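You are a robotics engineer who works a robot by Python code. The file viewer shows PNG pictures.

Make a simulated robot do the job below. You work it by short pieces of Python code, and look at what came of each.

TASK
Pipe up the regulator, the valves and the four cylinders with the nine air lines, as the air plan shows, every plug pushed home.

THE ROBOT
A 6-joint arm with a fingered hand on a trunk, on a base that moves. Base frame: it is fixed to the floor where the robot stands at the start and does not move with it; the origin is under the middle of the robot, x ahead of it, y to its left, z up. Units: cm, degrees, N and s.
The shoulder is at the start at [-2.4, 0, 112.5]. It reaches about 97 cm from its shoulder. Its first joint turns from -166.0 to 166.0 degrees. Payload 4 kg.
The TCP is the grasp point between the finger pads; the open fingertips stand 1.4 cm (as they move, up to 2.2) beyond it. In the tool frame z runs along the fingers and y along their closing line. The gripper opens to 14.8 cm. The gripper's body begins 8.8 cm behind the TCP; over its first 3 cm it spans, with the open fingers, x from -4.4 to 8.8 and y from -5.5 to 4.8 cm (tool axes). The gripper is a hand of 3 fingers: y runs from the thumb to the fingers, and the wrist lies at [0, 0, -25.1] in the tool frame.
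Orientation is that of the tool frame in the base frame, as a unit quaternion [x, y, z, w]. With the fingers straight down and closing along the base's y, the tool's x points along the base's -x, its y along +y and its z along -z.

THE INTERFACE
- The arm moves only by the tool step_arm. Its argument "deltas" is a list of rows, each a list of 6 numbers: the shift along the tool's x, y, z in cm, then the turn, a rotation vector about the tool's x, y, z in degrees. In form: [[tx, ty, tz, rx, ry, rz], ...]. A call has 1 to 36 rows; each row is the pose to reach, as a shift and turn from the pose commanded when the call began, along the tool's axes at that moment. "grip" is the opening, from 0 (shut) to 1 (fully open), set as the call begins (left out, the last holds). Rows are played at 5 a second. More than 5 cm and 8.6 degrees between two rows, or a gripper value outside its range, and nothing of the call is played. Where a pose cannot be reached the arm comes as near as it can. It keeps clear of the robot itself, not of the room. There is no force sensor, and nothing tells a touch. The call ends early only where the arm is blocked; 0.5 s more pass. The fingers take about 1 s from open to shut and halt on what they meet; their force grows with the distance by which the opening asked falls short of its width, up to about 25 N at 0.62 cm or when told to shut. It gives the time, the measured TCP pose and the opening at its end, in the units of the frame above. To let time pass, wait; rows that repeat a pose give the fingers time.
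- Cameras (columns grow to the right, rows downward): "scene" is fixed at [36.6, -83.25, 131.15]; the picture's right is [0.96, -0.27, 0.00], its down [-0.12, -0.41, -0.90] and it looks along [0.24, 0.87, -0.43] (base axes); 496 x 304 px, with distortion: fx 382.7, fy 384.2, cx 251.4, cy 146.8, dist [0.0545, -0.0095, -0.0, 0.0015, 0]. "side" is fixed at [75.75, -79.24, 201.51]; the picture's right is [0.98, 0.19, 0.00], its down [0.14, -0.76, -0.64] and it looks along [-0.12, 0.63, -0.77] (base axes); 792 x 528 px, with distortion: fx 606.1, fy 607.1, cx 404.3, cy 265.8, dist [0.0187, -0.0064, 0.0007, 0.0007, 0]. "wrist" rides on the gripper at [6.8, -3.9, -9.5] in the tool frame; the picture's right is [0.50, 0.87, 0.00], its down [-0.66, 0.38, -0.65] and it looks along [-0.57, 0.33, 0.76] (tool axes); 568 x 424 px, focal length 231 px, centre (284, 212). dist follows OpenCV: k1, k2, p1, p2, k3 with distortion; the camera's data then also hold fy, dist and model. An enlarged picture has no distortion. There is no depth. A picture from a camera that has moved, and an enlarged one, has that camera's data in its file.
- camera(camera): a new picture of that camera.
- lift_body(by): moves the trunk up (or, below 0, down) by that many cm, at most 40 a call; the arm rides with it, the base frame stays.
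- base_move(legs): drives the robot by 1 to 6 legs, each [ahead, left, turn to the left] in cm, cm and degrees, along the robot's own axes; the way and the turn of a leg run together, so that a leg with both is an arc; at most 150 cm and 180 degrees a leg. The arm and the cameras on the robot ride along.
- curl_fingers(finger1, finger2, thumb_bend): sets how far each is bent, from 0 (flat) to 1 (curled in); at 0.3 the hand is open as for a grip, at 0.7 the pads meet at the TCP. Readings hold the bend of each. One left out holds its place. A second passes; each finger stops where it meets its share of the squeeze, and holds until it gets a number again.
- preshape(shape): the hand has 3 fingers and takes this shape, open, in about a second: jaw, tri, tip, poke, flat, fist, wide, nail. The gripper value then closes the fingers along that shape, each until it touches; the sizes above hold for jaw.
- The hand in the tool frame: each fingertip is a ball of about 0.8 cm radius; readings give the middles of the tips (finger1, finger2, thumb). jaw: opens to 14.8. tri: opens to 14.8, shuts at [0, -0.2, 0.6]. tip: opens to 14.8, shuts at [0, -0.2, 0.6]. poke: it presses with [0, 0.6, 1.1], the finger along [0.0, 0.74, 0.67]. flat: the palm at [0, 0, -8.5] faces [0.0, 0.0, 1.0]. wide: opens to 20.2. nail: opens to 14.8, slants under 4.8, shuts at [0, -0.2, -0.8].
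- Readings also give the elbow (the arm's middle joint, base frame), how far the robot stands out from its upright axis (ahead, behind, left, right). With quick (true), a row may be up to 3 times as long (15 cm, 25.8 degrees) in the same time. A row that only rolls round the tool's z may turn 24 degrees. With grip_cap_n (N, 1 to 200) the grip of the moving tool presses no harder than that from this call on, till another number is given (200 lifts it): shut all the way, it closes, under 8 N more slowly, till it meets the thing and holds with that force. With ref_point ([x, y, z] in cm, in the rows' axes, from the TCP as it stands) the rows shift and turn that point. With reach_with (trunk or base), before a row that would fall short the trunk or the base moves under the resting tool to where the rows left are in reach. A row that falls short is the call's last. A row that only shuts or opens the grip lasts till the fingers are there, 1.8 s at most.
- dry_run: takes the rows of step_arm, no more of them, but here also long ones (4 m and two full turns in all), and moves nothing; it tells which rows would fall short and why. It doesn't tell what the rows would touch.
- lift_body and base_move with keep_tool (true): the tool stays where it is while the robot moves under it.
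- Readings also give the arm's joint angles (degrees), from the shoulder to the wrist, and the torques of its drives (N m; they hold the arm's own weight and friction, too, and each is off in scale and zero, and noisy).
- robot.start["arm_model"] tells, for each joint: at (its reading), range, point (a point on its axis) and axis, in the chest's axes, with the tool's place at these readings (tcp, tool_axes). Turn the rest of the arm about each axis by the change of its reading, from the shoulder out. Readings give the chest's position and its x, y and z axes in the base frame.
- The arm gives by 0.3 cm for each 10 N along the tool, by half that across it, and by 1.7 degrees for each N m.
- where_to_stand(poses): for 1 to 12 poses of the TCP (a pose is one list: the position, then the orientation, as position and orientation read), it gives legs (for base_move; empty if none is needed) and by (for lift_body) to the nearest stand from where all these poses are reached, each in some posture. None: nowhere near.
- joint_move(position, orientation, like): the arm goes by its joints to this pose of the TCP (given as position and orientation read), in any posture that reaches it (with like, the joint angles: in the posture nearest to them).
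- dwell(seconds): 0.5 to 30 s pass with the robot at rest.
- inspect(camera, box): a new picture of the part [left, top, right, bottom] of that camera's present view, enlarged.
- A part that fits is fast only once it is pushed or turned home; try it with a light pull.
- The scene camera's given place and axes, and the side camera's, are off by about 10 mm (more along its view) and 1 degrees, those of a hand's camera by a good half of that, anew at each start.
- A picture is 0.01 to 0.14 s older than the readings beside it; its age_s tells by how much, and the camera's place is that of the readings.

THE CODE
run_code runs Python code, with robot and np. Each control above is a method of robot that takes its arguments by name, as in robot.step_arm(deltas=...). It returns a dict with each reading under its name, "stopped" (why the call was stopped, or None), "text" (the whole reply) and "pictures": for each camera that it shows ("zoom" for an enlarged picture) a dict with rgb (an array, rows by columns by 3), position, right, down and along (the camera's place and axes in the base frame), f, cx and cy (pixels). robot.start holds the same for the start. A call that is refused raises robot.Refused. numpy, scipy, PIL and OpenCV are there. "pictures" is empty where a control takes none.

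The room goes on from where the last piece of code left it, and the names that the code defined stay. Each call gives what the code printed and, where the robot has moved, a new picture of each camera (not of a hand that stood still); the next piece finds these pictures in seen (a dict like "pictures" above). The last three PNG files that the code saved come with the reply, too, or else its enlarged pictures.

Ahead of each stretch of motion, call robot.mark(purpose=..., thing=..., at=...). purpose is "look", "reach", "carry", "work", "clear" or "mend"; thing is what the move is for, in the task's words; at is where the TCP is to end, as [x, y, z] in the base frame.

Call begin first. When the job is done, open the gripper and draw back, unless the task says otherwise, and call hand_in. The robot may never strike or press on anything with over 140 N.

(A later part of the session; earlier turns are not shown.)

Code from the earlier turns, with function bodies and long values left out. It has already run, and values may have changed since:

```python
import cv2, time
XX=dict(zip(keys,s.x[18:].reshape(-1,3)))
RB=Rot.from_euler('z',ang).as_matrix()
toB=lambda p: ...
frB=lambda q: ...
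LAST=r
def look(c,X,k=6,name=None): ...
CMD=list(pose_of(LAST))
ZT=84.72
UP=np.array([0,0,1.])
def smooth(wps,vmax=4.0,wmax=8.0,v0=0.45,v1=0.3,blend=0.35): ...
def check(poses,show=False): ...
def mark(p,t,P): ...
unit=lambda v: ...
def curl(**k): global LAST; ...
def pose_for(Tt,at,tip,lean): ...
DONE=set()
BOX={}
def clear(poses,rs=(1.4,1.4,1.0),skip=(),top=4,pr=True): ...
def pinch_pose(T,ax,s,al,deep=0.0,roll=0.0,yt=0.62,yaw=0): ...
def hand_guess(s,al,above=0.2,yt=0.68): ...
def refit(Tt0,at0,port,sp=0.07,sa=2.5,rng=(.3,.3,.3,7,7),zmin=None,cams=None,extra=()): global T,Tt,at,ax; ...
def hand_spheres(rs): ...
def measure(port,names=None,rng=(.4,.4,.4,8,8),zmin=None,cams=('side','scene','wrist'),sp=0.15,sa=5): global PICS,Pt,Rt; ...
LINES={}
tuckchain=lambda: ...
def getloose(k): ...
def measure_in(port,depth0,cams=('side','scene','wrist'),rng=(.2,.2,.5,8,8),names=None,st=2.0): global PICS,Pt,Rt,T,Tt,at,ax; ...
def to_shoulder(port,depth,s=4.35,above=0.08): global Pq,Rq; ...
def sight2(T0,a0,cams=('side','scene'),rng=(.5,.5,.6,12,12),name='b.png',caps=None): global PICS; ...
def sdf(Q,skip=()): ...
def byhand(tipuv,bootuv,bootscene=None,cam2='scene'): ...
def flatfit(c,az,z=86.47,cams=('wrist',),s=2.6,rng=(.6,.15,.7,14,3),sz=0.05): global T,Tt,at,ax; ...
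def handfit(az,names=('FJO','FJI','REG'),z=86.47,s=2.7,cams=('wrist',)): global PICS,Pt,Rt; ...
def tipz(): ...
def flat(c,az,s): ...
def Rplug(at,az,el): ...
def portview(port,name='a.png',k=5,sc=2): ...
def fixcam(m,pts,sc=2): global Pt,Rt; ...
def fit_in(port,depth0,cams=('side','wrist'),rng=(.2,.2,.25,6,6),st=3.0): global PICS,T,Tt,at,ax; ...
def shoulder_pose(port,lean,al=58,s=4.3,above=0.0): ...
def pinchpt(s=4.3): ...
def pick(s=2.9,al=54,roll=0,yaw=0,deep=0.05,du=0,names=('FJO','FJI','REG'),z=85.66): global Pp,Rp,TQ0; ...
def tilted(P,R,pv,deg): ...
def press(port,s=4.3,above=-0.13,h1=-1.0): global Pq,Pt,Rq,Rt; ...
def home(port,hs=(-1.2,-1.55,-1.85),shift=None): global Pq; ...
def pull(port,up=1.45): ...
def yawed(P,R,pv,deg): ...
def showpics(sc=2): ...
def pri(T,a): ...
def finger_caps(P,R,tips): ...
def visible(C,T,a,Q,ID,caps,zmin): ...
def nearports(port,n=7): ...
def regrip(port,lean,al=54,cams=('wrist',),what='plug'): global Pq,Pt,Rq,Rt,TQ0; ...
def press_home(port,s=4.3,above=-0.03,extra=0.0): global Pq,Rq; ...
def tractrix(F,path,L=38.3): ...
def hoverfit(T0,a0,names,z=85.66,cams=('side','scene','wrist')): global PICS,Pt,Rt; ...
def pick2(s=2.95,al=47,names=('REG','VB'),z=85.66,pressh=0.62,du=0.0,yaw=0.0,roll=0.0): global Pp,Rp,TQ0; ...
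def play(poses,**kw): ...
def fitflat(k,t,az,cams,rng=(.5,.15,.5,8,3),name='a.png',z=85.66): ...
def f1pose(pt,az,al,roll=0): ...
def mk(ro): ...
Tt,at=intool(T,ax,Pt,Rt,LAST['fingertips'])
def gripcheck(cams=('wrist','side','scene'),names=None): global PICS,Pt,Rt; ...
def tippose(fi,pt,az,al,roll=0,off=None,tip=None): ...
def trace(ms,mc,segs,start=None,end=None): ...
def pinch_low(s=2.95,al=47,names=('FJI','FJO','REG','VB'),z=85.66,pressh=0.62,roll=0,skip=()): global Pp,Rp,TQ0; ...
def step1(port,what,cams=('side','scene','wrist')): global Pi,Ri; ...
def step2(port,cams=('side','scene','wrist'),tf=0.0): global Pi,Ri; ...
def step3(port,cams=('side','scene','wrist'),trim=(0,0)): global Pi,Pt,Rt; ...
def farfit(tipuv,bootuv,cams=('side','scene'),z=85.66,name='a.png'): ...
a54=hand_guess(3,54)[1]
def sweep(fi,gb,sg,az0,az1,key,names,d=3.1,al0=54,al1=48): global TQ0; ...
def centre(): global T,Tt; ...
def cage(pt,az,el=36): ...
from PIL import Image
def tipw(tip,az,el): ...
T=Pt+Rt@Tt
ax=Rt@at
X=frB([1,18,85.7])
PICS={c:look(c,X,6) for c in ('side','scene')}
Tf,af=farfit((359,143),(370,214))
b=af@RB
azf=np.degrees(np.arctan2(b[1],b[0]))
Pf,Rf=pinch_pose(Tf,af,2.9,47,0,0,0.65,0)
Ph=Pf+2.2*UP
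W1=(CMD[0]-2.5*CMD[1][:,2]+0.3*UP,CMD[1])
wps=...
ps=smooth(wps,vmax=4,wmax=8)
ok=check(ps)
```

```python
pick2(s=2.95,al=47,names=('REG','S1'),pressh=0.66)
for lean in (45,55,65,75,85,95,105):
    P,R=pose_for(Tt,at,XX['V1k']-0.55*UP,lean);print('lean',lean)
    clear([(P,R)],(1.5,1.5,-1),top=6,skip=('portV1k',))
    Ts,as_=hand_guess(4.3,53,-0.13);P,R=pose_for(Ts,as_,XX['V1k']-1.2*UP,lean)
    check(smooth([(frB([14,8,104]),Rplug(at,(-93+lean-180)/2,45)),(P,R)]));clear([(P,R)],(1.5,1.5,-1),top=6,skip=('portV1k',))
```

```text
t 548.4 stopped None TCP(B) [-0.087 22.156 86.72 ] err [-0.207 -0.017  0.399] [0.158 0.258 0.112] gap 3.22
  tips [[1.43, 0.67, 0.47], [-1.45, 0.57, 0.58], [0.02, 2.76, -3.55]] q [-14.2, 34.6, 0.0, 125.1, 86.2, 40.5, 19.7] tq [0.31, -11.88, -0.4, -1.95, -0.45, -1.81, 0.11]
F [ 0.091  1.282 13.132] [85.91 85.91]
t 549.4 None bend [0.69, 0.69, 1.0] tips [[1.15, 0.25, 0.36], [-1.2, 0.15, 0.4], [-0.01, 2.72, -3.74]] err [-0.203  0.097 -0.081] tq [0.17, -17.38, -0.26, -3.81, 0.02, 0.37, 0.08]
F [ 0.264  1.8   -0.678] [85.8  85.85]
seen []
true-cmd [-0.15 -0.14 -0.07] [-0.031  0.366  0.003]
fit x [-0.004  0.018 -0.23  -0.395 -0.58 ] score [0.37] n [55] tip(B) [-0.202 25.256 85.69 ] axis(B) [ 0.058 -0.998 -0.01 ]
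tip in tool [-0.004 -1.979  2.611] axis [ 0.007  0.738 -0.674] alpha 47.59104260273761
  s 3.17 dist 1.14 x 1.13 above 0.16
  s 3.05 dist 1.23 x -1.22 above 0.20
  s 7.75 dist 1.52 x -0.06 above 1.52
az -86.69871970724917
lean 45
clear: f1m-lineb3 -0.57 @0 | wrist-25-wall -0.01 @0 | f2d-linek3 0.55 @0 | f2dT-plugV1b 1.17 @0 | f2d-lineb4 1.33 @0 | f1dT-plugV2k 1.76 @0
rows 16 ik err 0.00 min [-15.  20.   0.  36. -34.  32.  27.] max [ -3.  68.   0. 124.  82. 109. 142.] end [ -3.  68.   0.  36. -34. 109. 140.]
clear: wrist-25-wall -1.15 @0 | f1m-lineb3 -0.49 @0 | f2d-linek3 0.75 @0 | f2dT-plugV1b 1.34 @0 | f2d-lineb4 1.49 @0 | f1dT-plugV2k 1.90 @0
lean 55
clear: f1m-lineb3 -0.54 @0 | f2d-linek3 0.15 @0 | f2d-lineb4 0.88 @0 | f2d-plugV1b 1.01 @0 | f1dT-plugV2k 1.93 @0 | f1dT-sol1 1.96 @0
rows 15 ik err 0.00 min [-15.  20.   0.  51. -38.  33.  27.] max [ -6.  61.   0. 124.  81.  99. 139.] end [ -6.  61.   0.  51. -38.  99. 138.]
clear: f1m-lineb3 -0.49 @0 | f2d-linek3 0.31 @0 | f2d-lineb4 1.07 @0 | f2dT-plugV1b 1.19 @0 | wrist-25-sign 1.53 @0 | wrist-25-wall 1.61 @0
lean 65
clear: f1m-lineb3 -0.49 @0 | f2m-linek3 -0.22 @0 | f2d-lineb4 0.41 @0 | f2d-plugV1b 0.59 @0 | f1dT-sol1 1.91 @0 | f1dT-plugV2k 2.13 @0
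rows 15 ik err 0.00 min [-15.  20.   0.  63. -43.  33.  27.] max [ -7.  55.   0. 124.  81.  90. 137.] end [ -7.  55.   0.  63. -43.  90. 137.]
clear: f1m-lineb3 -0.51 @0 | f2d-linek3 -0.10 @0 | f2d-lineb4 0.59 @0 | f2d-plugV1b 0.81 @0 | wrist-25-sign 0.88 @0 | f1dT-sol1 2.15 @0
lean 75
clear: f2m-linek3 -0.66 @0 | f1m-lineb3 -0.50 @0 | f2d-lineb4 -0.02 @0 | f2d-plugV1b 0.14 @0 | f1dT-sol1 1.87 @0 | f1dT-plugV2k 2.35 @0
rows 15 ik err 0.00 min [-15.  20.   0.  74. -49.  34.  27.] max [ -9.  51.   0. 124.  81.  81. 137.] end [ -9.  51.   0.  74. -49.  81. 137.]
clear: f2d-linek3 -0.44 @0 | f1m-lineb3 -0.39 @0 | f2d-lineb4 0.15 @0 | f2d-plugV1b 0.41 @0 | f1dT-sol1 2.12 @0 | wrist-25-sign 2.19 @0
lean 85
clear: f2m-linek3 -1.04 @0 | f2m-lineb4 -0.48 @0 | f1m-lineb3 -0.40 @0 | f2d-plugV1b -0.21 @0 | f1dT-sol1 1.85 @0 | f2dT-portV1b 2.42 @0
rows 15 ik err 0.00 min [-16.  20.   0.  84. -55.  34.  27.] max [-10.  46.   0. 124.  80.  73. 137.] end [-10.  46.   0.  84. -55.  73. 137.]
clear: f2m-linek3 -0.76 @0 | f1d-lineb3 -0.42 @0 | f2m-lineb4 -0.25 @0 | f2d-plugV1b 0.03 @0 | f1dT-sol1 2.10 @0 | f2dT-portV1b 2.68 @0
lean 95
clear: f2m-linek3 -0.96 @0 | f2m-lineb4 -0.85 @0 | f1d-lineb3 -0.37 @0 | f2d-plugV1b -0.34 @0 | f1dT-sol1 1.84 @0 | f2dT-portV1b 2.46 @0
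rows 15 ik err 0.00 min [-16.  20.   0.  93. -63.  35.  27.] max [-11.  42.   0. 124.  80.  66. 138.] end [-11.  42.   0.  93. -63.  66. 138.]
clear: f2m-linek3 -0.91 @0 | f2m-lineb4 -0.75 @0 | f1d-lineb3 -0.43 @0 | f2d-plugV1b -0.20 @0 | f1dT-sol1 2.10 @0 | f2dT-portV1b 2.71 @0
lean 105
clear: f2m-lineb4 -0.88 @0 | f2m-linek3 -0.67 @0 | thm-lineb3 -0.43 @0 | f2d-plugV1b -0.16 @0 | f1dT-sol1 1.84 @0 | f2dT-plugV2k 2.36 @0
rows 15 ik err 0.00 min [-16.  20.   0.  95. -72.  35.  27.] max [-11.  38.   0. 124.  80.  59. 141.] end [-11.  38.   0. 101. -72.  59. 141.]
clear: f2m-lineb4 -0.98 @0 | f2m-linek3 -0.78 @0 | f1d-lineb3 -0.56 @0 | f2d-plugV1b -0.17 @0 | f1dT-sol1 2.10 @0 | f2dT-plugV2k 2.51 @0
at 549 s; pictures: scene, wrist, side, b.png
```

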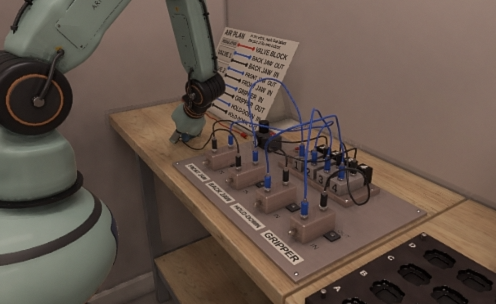

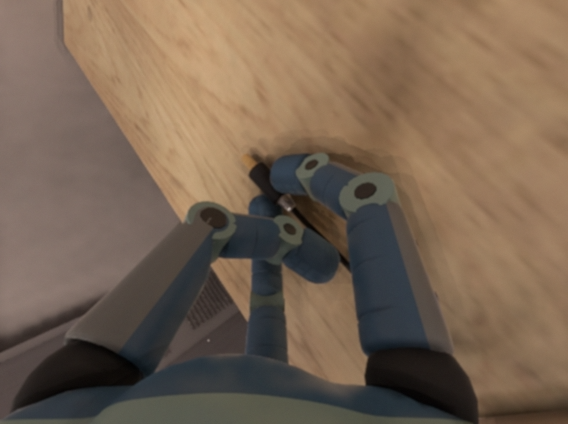

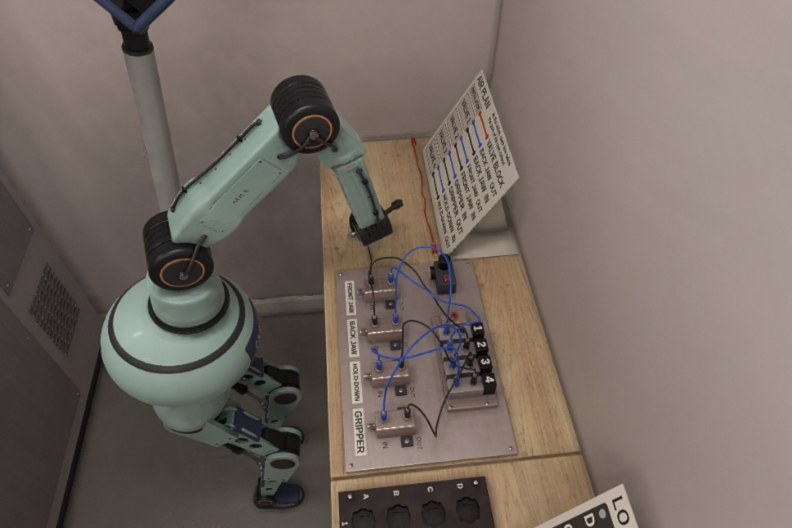

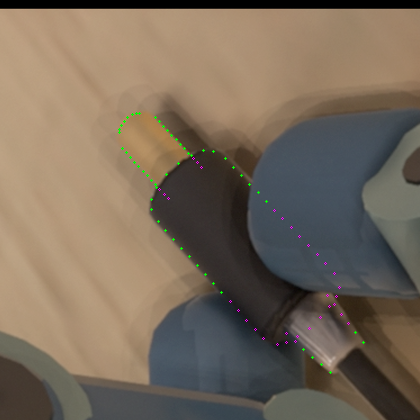

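```python
X=T+2*ax
PICS={c:look(c,X,4 if c=='wrist' else 6) for c in ('scene','wrist')}
flatfit(T+2.6*ax,-87,z=85.66,cams=('scene','wrist'),rng=(.3,.15,.4,6,3))
im=PICS['scene']['rgb'];Image.fromarray(cv2.resize((255*(im/255.)**0.7).astype('u1'),None,fx=2,fy=2,interpolation=cv2.INTER_CUBIC)).save('a.png')
```

```text
fit x [ 0.009  0.015 -0.    -0.268 -0.585] score [0.4, 0.36] n [9, 55] tip(B) [-0.203 25.257 85.687] axis(B) [ 0.057 -0.998 -0.01 ]
tip in tool [-0.005 -1.977  2.614] axis [ 0.006  0.738 -0.674] alpha 47.595441306478804
  s 3.17 dist 1.15 x 1.14 above 0.16
  s 3.06 dist 1.23 x -1.21 above 0.20
  s 7.75 dist 1.52 x -0.05 above 1.52
az -86.73165196665644
at 549 s; pictures: b.png, a.png
```

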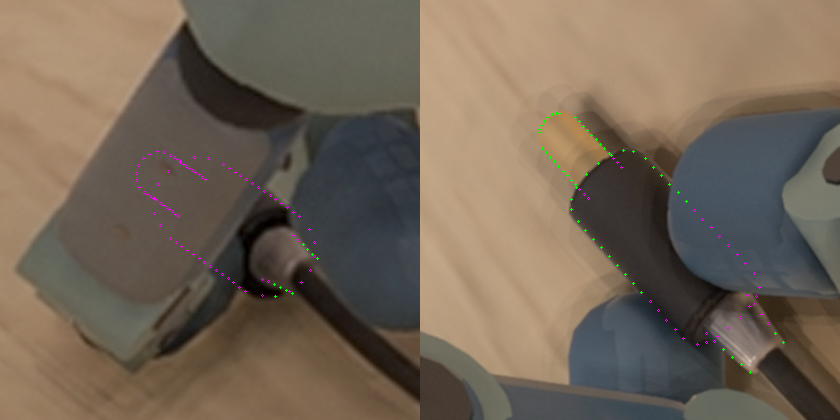

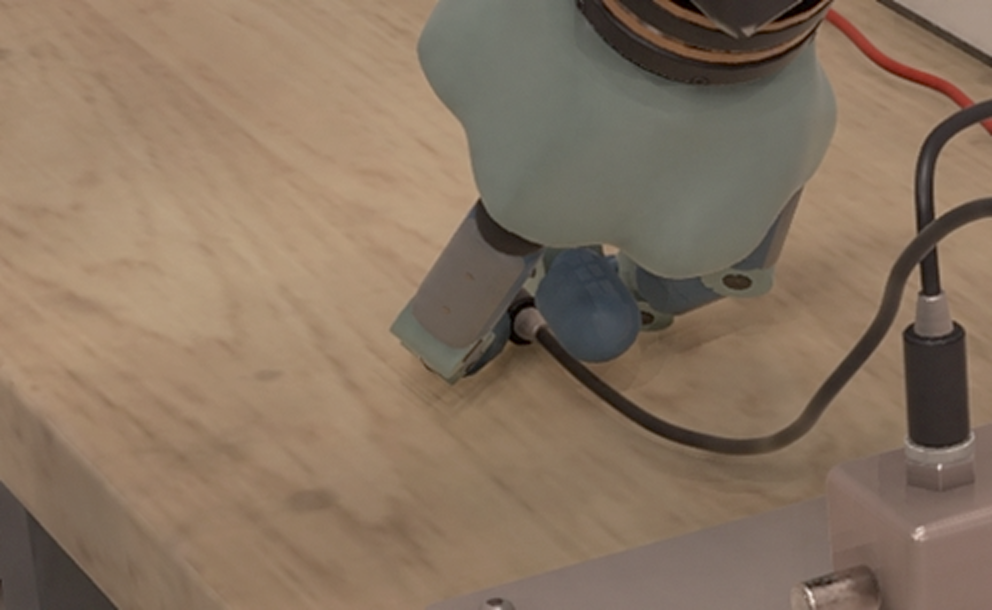

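```python
lean=57
wps=[tipw([-0.15,24.9,88.3],-87,3),tipw([0.8,22,94.5],-92,20),tipw([6,14,100.5],-104,44),tipw([13.5,4.5,102.5],-116,58)]
ps=smooth(wps,vmax=3,wmax=6.5);ok=check(ps);o=clear(ps,(1.5,1.5,-1),top=4,skip=('table',))
assert ok and o[0][1][0]>0.5
mark('carry','black back jaw line, second plug to valve 1',pose_for(Tt,at,XX['V1k']+1.3*UP,lean)[0])
play(ps);gripcheck()
X=frB([11,-8,99]);ms=look('side',X,3.5);mc=look('scene',X,2.2)
Image.fromarray((255*(ms['rgb']/255.)**0.8).astype('u1')).save('a.png');Image.fromarray(cv2.resize((255*(mc['rgb']/255.)**0.8).astype('u1'),None,fx=2,fy=2,interpolation=cv2.INTER_CUBIC)).save('c.png')
```

```text
rows 14 ik err 0.00 min [-23.  12.   0.  87. -14.  30.  24.] max [-15.  32.   0. 126.  84.  73. 138.] end [-16.  24.   0.  87. -14.  73. 138.]
clear: wrist-25-linek3 3.44 @0 | wrist-25-lineb3 6.48 @0 | wrist-25-plugFJI 6.77 @0 | wrist-25-plugFJO 7.24 @0
t 552.5 stopped None TCP(B) [ 12.757   3.437 105.56 ] err [-0.205  0.013  0.011] [0.114 0.207 0.059] gap 3.41
  tips [[1.22, 0.31, 0.44], [-1.09, 0.28, 0.38], [-0.01, 2.72, -3.74]] q [-15.8, 23.6, 0.0, 87.6, -14.2, 72.8, 137.9] tq [-0.76, -19.04, -0.01, -7.61, -0.34, 0.0, 0.1]
seen ['V1k', 'VB']
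pnp 2 maxerr 0.07 bad []
true-cmd [-0.149 -0.143 -0.136] [0.028 0.054 0.178]
fit x [-0.093 -0.077 -0.049 -0.898 -0.856] score [0.38, 0.39, 0.32] n [56, 23, 46] tip(B) [ 13.298   4.325 102.275] axis(B) [-0.244 -0.489  0.837]
tip in tool [-0.032 -1.951  2.714] axis [-0.001  0.752 -0.659] alpha 48.752861411556616
  s 3.20 dist 1.27 x 1.26 above 0.22
  s 3.22 dist 1.09 x -1.05 above 0.28
  s 7.77 dist 1.77 x 0.03 above 1.77
moved in hand [-0.026  0.026  0.1  ] 1.2403248180109336  tip-port [13.298 37.918 11.439] tilt [-14.008 -28.034]
at 553 s; pictures: scene, wrist, side, b.png, a.png, c.png
```

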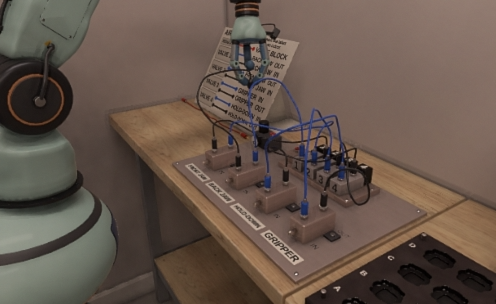

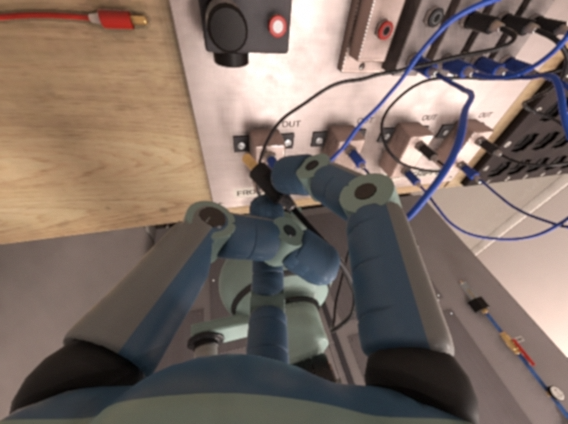

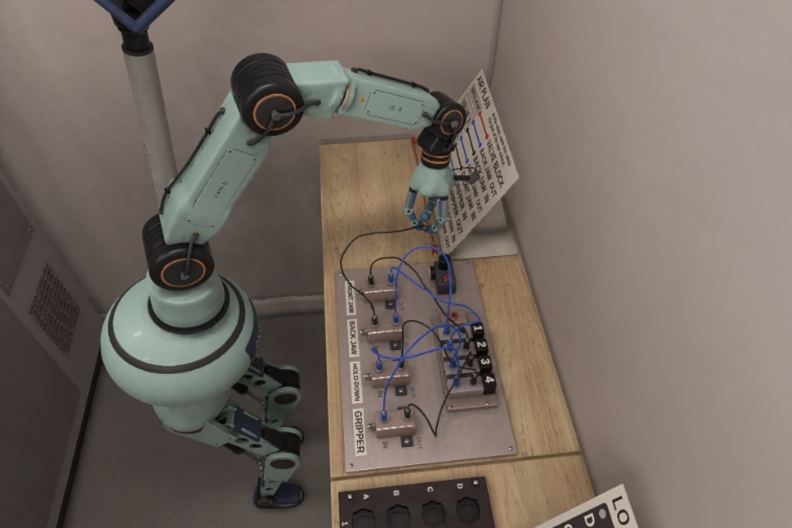

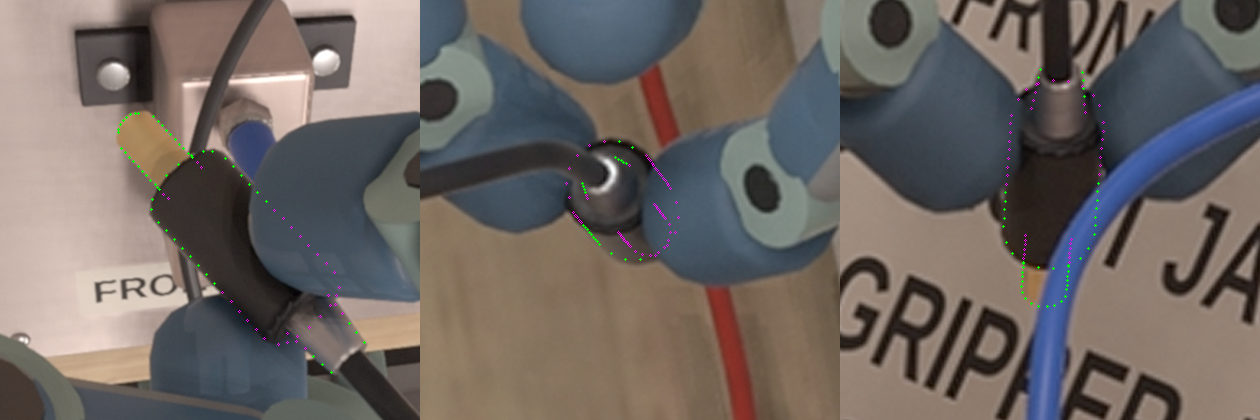

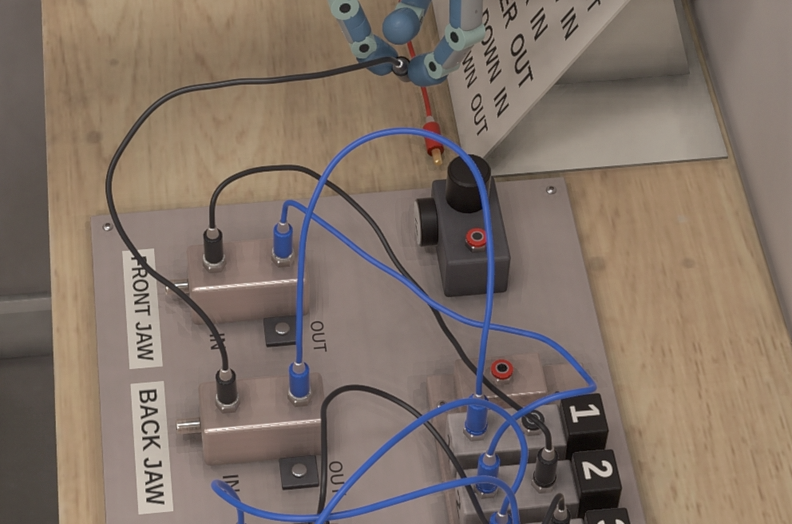

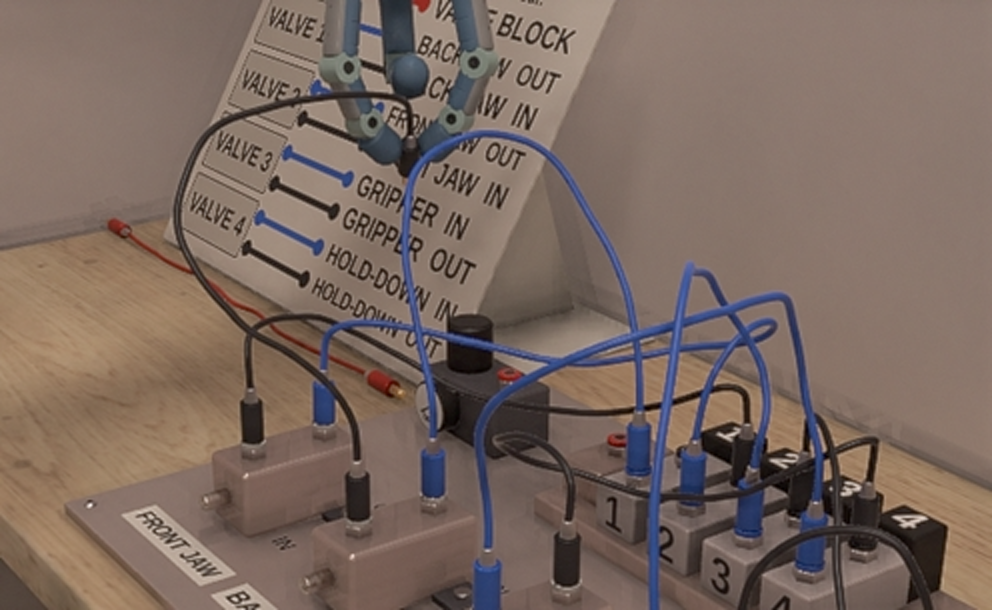

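```python
lean=57
Ph,Rh=pose_for(Tt,at,XX['V1k']+1.5*UP,lean)
wps=[tipw([20.3,-6,102.3],-122,66),tipw([19.4,-14.4,100],-123,82),(Ph+3*UP+RB@[0.1,0.1,0],Rh),(Ph,Rh)]
ps=smooth(wps,vmax=2.6,wmax=6.5);ok=check(ps);o=clear(ps,(1.5,1.5,-1),top=9)
print([round(np.linalg.norm(toB(p+r@Tt)-np.vstack([LINES['k3'],LINES['b3']]),axis=1).min(),1) for p,r in ps])
S,N=hand_spheres((1.5,1.5,-1));print([(n,S[i].round(1).tolist()) for i,n in enumerate(N) if n.startswith(('wrist','cam'))]);print(BOX['wall'],ZT)
```

```text
rows 13 ik err 0.00 min [-15.  25.   0.  57. -37.  74. 132.] max [ -4.  55.   0.  85. -15.  96. 137.] end [ -5.  55.   0.  57. -37.  95. 137.]
clear: f1d-lineb3 -0.72 @12 | f2m-lineb4 -0.12 @8 | f2d-linek3 0.50 @12 | f2dT-plugV1b 1.52 @12 | f1dT-plugV2k 2.47 @12 | wrist-25-wall 2.75 @10 | wrist-25-sign 2.89 @12 | f1dT-sol1 3.95 @12 | f2dT-portV1k 4.17 @12
[np.float64(9.4), np.float64(9.9), np.float64(10.4), np.float64(10.2), np.float64(10.3), np.float64(8.8), np.float64(7.0), np.float64(5.3), np.float64(3.4), np.float64(2.0), np.float64(2.1), np.float64(2.8), np.float64(3.4)]
[('wrist-12', [0.0, 0.0, -12.6, 3.9]), ('wrist-16', [0.0, 0.0, -16.0, 3.9]), ('wrist-19', [0.0, 0.0, -19.0, 4.0]), ('wrist-25', [0.0, 0.0, -25.1, 6.0]), ('cam', [7.3, -4.2, -10.1, 2.0]), ('camarm', [5.2, -3.0, -10.6, 1.0])]
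(38.4, 60, -100, 100, -100, 100) 85.08230857937126
at 553 s; pictures: none, as the robot has not moved
```

```python
assert ok
play(ps);TQ0=list(LAST['joint torques'])
measure('V1k',sp=.35,sa=10,rng=(.7,.7,.5,14,14));m=portview('V1k')
```

```text
t 555.7 stopped None TCP(B) [ 19.08  -14.414  95.49 ] err [-0.259 -0.027 -0.199] [-0.011  0.073  0.071] gap 3.41
  tips [[1.22, 0.31, 0.44], [-1.09, 0.28, 0.38], [-0.01, 2.72, -3.74]] q [-5.2, 55.1, 0.0, 57.7, -36.8, 94.1, 137.5] tq [0.38, -25.52, -0.04, -7.26, -0.51, 0.33, 0.07]
seen ['V1k', 'VB']
pnp 2 maxerr 0.37 bad []
true-cmd [-0.094 -0.197 -0.091] [-0.008 -0.037  0.094]
fit x [-0.027 -0.026  0.011 -0.474 -0.287] score [0.33, 0.31, 0.35] n [42, 57, 56] tip(B) [ 18.788 -15.216  92.352] axis(B) [-0.006 -0.008  1.   ]
tip in tool [-0.039 -1.927  2.726] axis [-0.001  0.758 -0.652] alpha 49.3070072499321
  s 3.18 dist 1.29 x 1.26 above 0.27
  s 3.20 dist 1.10 x -1.05 above 0.34
  s 7.74 dist 1.87 x 0.04 above 1.87
moved in hand [-0.008  0.025  0.012] 0.5543893558934668  tip-port [-0.111 -0.215  1.42 ] tilt [-0.324 -0.466]
at 556 s; pictures: scene, wrist, side, b.png, a.png
```

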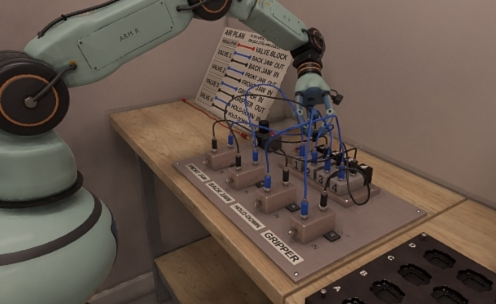

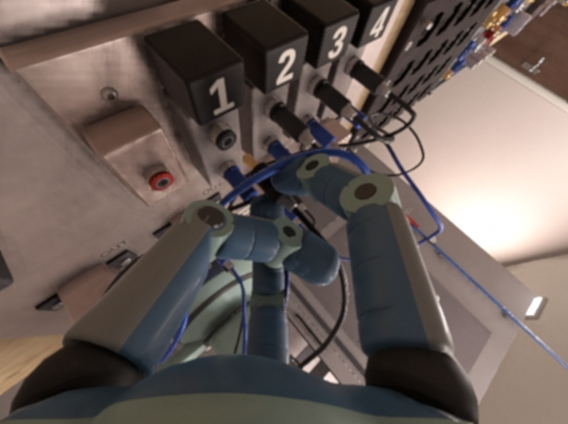

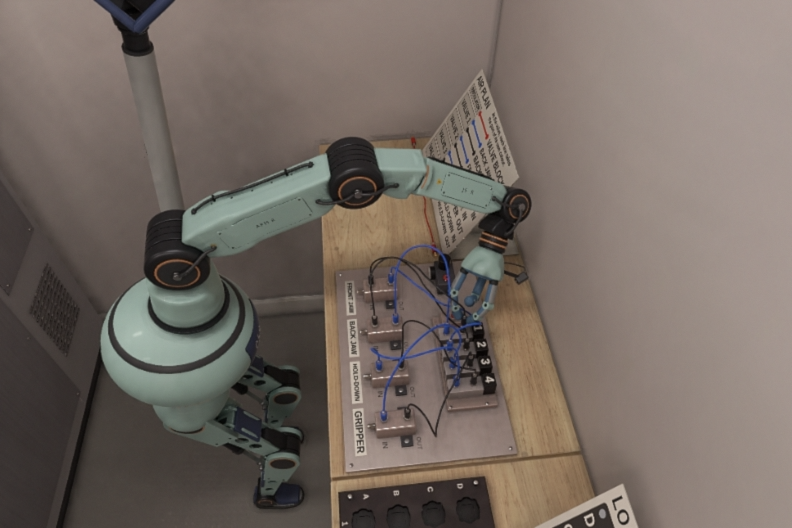

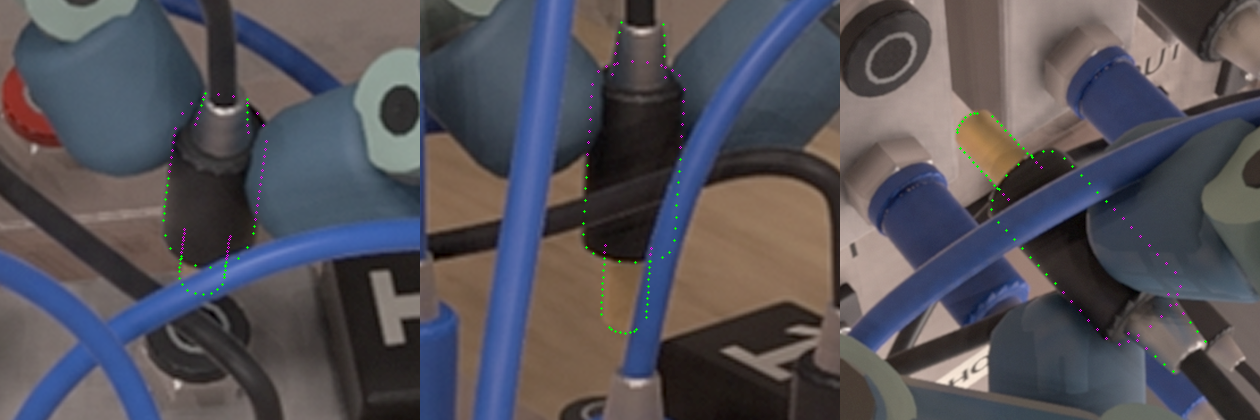

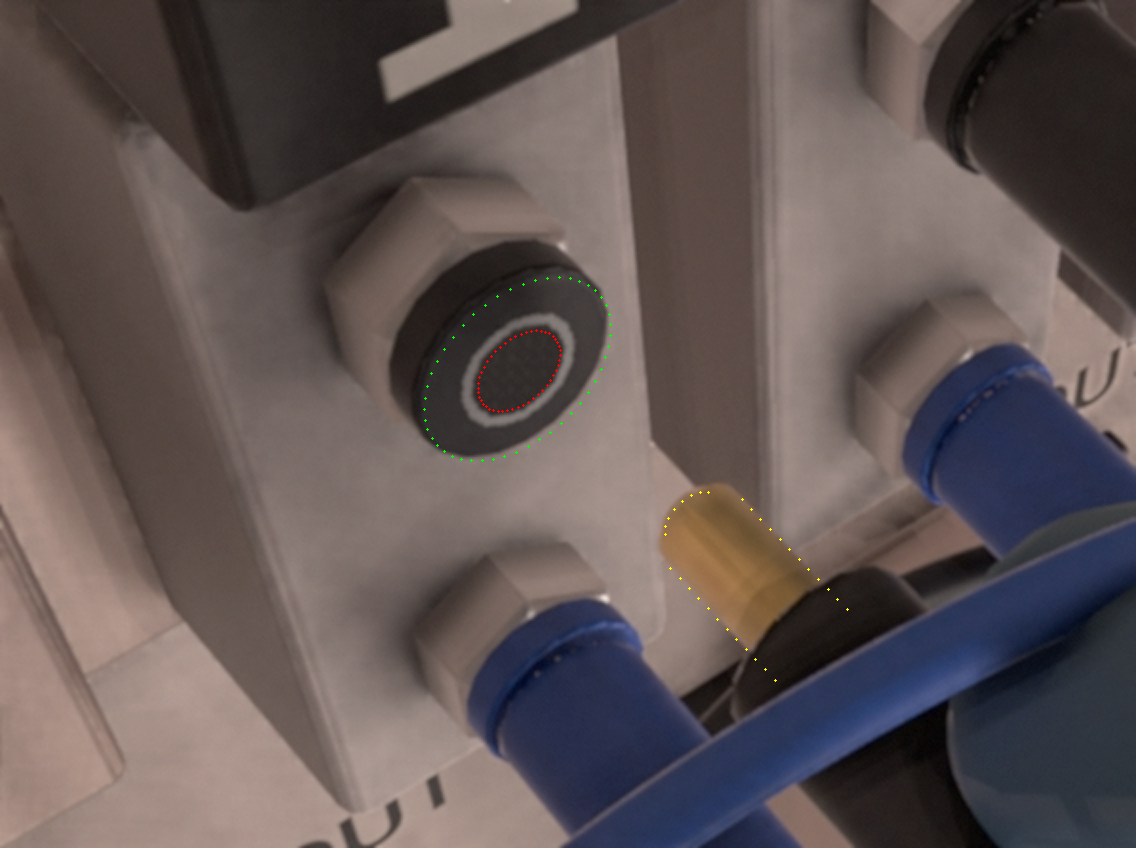

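```python
step1('V1k','black back jaw line, second plug into valve 1 black port')
```

```text
t 556.9 stopped None TCP(B) [ 19.33  -14.073  94.59 ] err [-0.138  0.072  0.032] [-0.009 -0.035  0.069] gap 3.42
  tips [[1.22, 0.31, 0.44], [-1.09, 0.28, 0.38], [-0.01, 2.72, -3.74]] q [-5.6, 56.7, 0.0, 56.7, -37.0, 94.2, 138.1] tq [0.25, -25.84, 0.02, -7.23, -0.59, 0.37, 0.13]
[-0.063  0.029 -0.41 ]
seen ['V1k', 'VB']
pnp 2 maxerr 0.16 bad []
true-cmd [-0.091 -0.1   -0.08 ] [-0.062 -0.022  0.045]
fit x [-0.017 -0.003 -0.011 -0.173 -0.56 ] score [0.31, 0.32, 0.37] n [43, 58, 55] tip(B) [ 18.91  -14.919  91.23 ] axis(B) [-0.01  -0.002  1.   ]
tip in tool [-0.025 -1.931  2.738] axis [-0.008  0.763 -0.646] alpha 49.758124959052296
  s 3.18 dist 1.31 x 1.27 above 0.31
  s 3.22 dist 1.10 x -1.04 above 0.37
  s 7.73 dist 1.94 x 0.07 above 1.94
moved in hand [ 0.014 -0.004  0.012] 0.5863151527826151  tip-port [0.011 0.081 0.298] tilt [-0.546 -0.119]
at 557 s; pictures: scene, wrist, side, b.png, a.png
```

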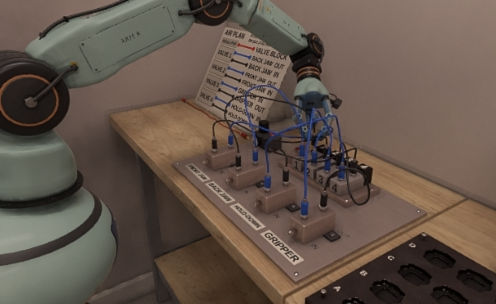

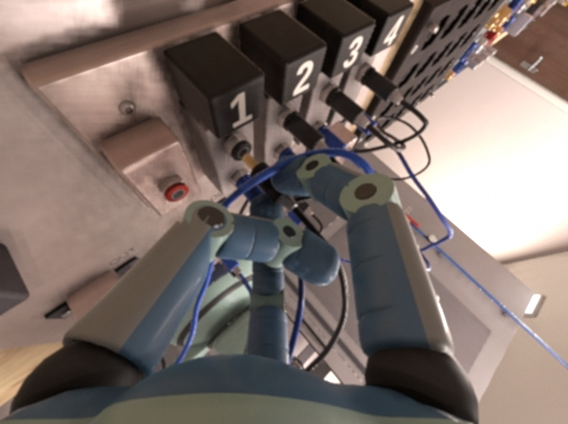

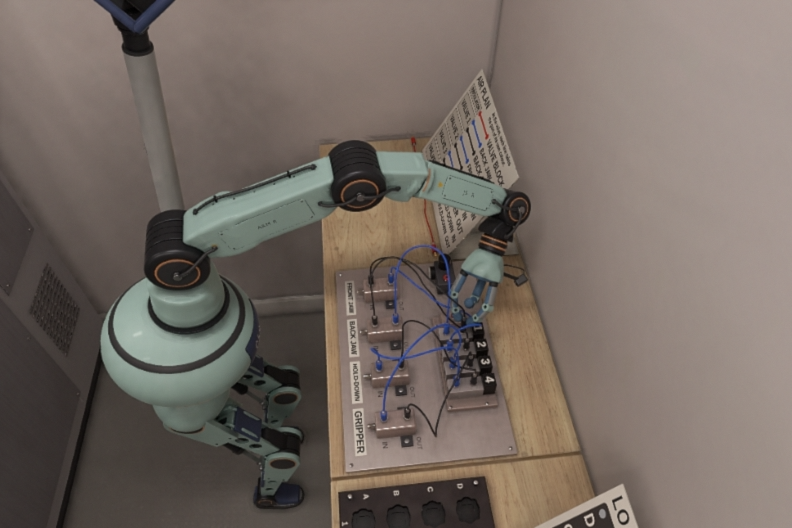

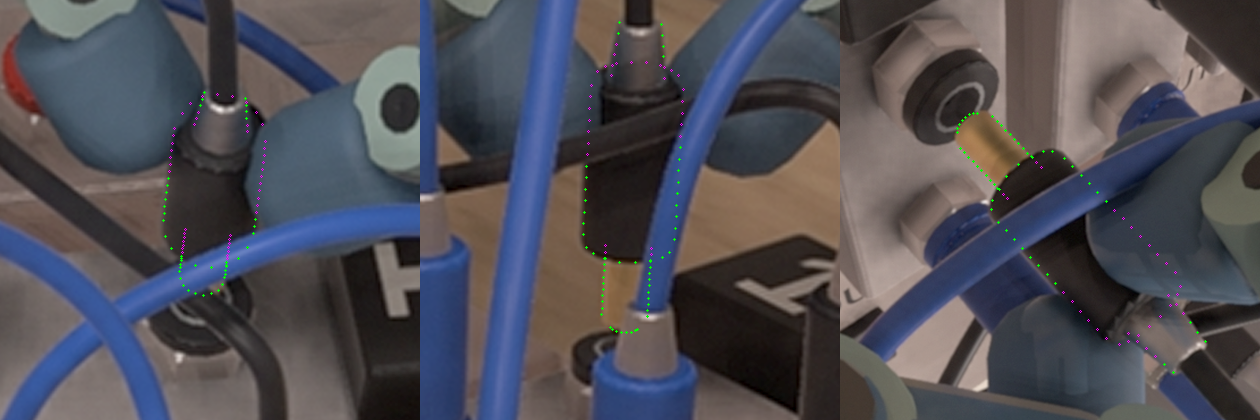

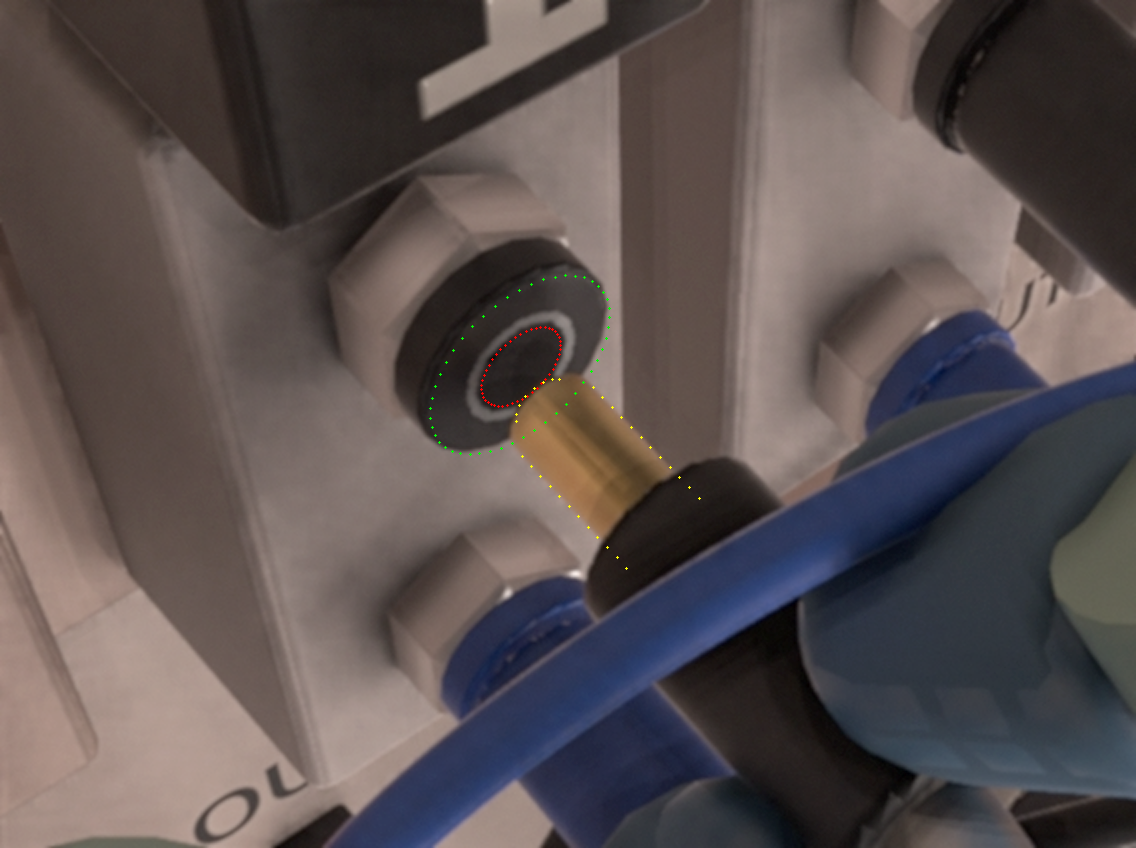

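```python
step2('V1k')
```

```text
t 557.5 stopped None TCP(B) [ 19.267 -14.179  93.99 ] err [-0.191  0.048 -0.12 ] [-0.009 -0.035  0.069] gap 3.42
  tips [[1.22, 0.31, 0.44], [-1.09, 0.28, 0.38], [-0.01, 2.72, -3.74]] q [-5.5, 57.1, 0.0, 56.6, -37.0, 94.0, 138.2] tq [0.01, -25.8, -0.18, -7.32, -0.59, 0.37, 0.12]
[-0.195 -0.209 -0.589]
seen ['VB']
pnp 1 maxerr 0.01 bad []
true-cmd [-0.222 -0.171 -0.024] [ 0.001 -0.163  0.086]
fit x [ 0.073  0.196  0.089 -0.176 -0.868] score [0.3, 0.37, 0.37] n [38, 48, 49] tip(B) [ 18.988 -14.991  90.929] axis(B) [-0.027 -0.006  1.   ]
tip in tool [ 0.112 -1.978  2.541] axis [-0.019  0.77  -0.638] alpha 50.38366101059108
  s 3.08 dist 1.18 x 1.17 above 0.16
  s 3.14 dist 1.17 x -1.14 above 0.22
  s 7.63 dist 1.84 x 0.02 above 1.84
moved in hand [ 0.137 -0.048 -0.196] 0.8858957431399292  tip-port [ 0.09   0.01  -0.003] tilt [-1.554 -0.358]
at 558 s; pictures: scene, wrist, side, b.png, a.png
```

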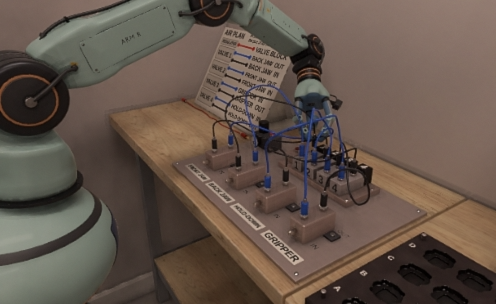

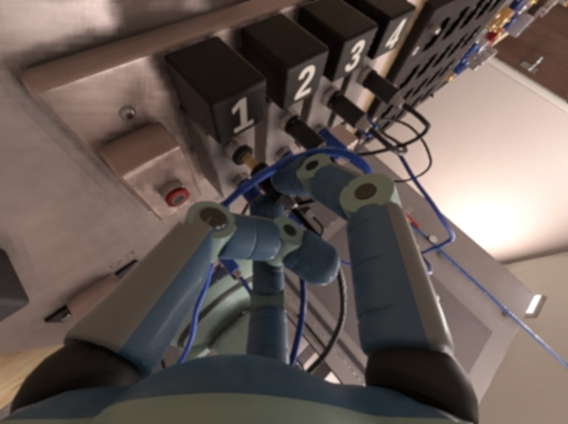

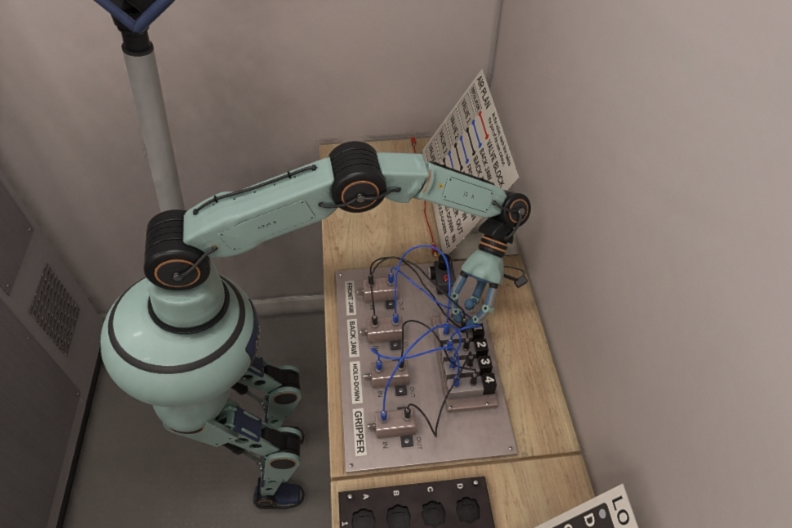

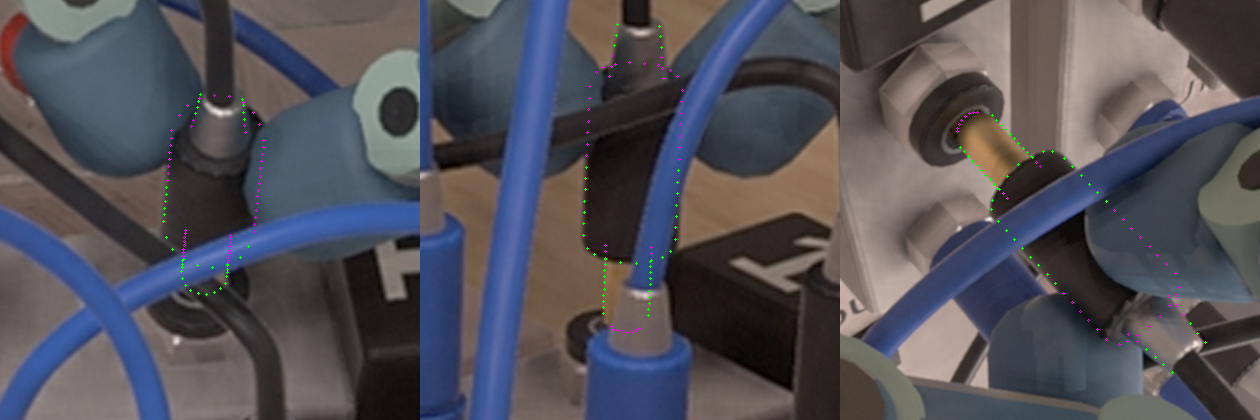

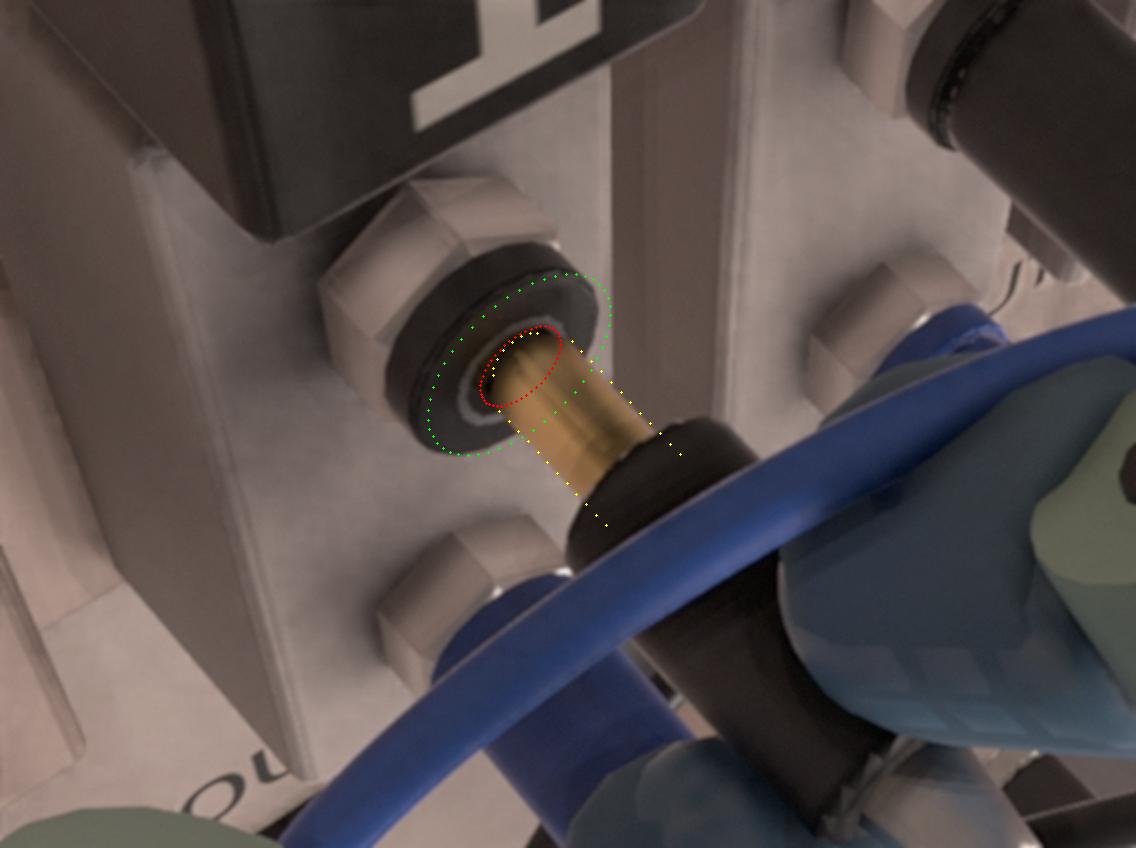

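```python
m=portview('V1k');fixcam(m,{'V1k':(510,369)})
Tt0=np.array([-0.025,-1.931,2.738]);at0=unit(np.array([-0.008,0.763,-0.646]))
refit(Tt0,at0,'V1k',0.1,3,(.3,.3,.3,5,5),XX['V1k'][2]+.08,('side','scene','wrist'));m=portview('V1k')
```

```text
{'VB': array([-0.546, -0.378]), 'V1k': array([0.604, 0.401])} true-cmd [-0.074 -0.16   0.087]
fit x [ 0.006  0.025  0.004 -0.107 -0.313] score [0.28, 0.37, 0.37] n [42, 49, 47] tip(B) [ 18.956 -15.054  90.953] axis(B) [-0.018 -0.003  1.   ]
tip in tool [-0.003 -1.943  2.717] axis [-0.012  0.766 -0.643] alpha 50.010413298765855
  s 3.18 dist 1.29 x 1.26 above 0.30
  s 3.22 dist 1.11 x -1.05 above 0.36
  s 7.72 dist 1.95 x 0.08 above 1.95
moved in hand [ 0.022 -0.012 -0.021] 0.33123885704963535  tip-port [ 0.058 -0.053  0.021] tilt [-1.041 -0.172]
at 558 s; pictures: b.png, a.png
```

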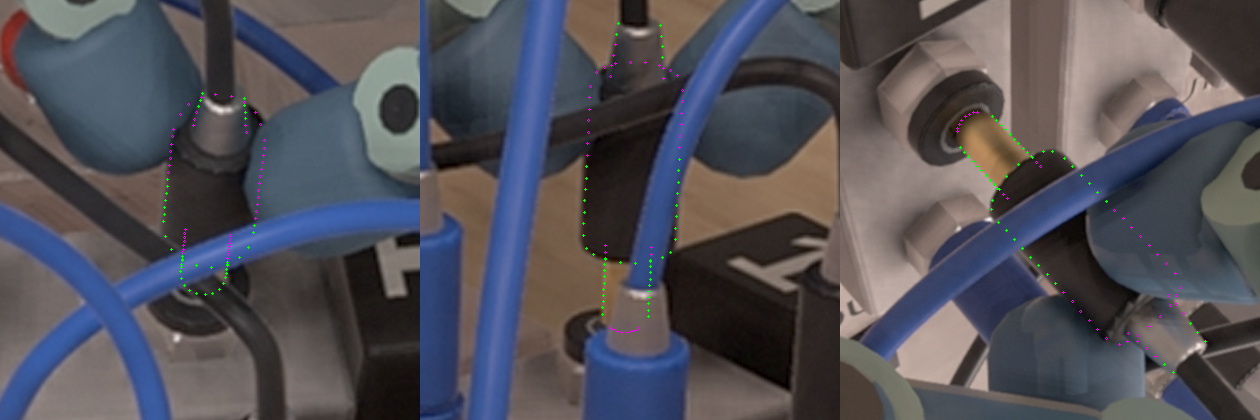

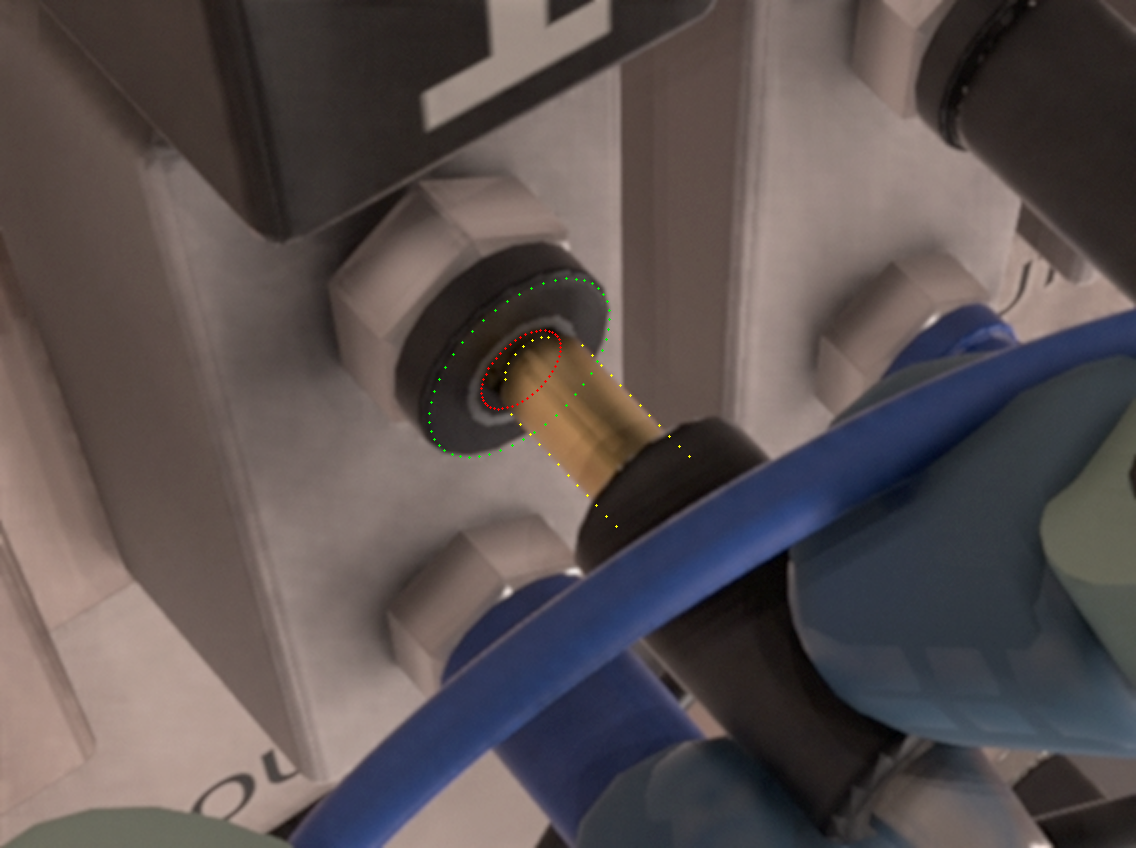

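```python
step3('V1k',trim=(-0.055,0.05))
```

```text
t 558.4 stopped None TCP(B) [ 19.36  -14.113  93.46 ] err [-0.043  0.063  0.05 ] [-0.073 -0.172  0.013] gap 3.36
  tips [[1.22, 0.44, 0.51], [-1.16, 0.43, 0.5], [-0.01, 2.72, -3.74]] q [-5.6, 57.8, 0.0, 56.4, -37.0, 93.6, 138.6] tq [0.27, -22.56, -0.01, -6.78, -0.15, -0.19, 0.12]
[-0.119  0.334  3.712]
seen ['VB']
pnp 1 maxerr 0.02 bad []
true-cmd [-0.146 -0.107  0.022] [-0.114 -0.142  0.019]
fit x [ 0.027 -0.022 -0.001 -0.195 -0.173] score [0.38, 0.38, 0.38] n [26, 39, 39] tip(B) [ 18.881 -14.97   90.381] axis(B) [-0.003 -0.003  1.   ]
tip in tool [ 0.052 -1.807  2.581] axis [ 0.001  0.761 -0.648] alpha 49.5963043033919
  s 3.05 dist 1.17 x 1.17 above 0.12
  s 3.05 dist 1.22 x -1.21 above 0.13
  s 7.54 dist 1.88 x -0.07 above 1.88
tip-port [-0.018  0.031 -0.551] tilt [-0.173 -0.195]
at 558 s; pictures: scene, wrist, side, b.png
```

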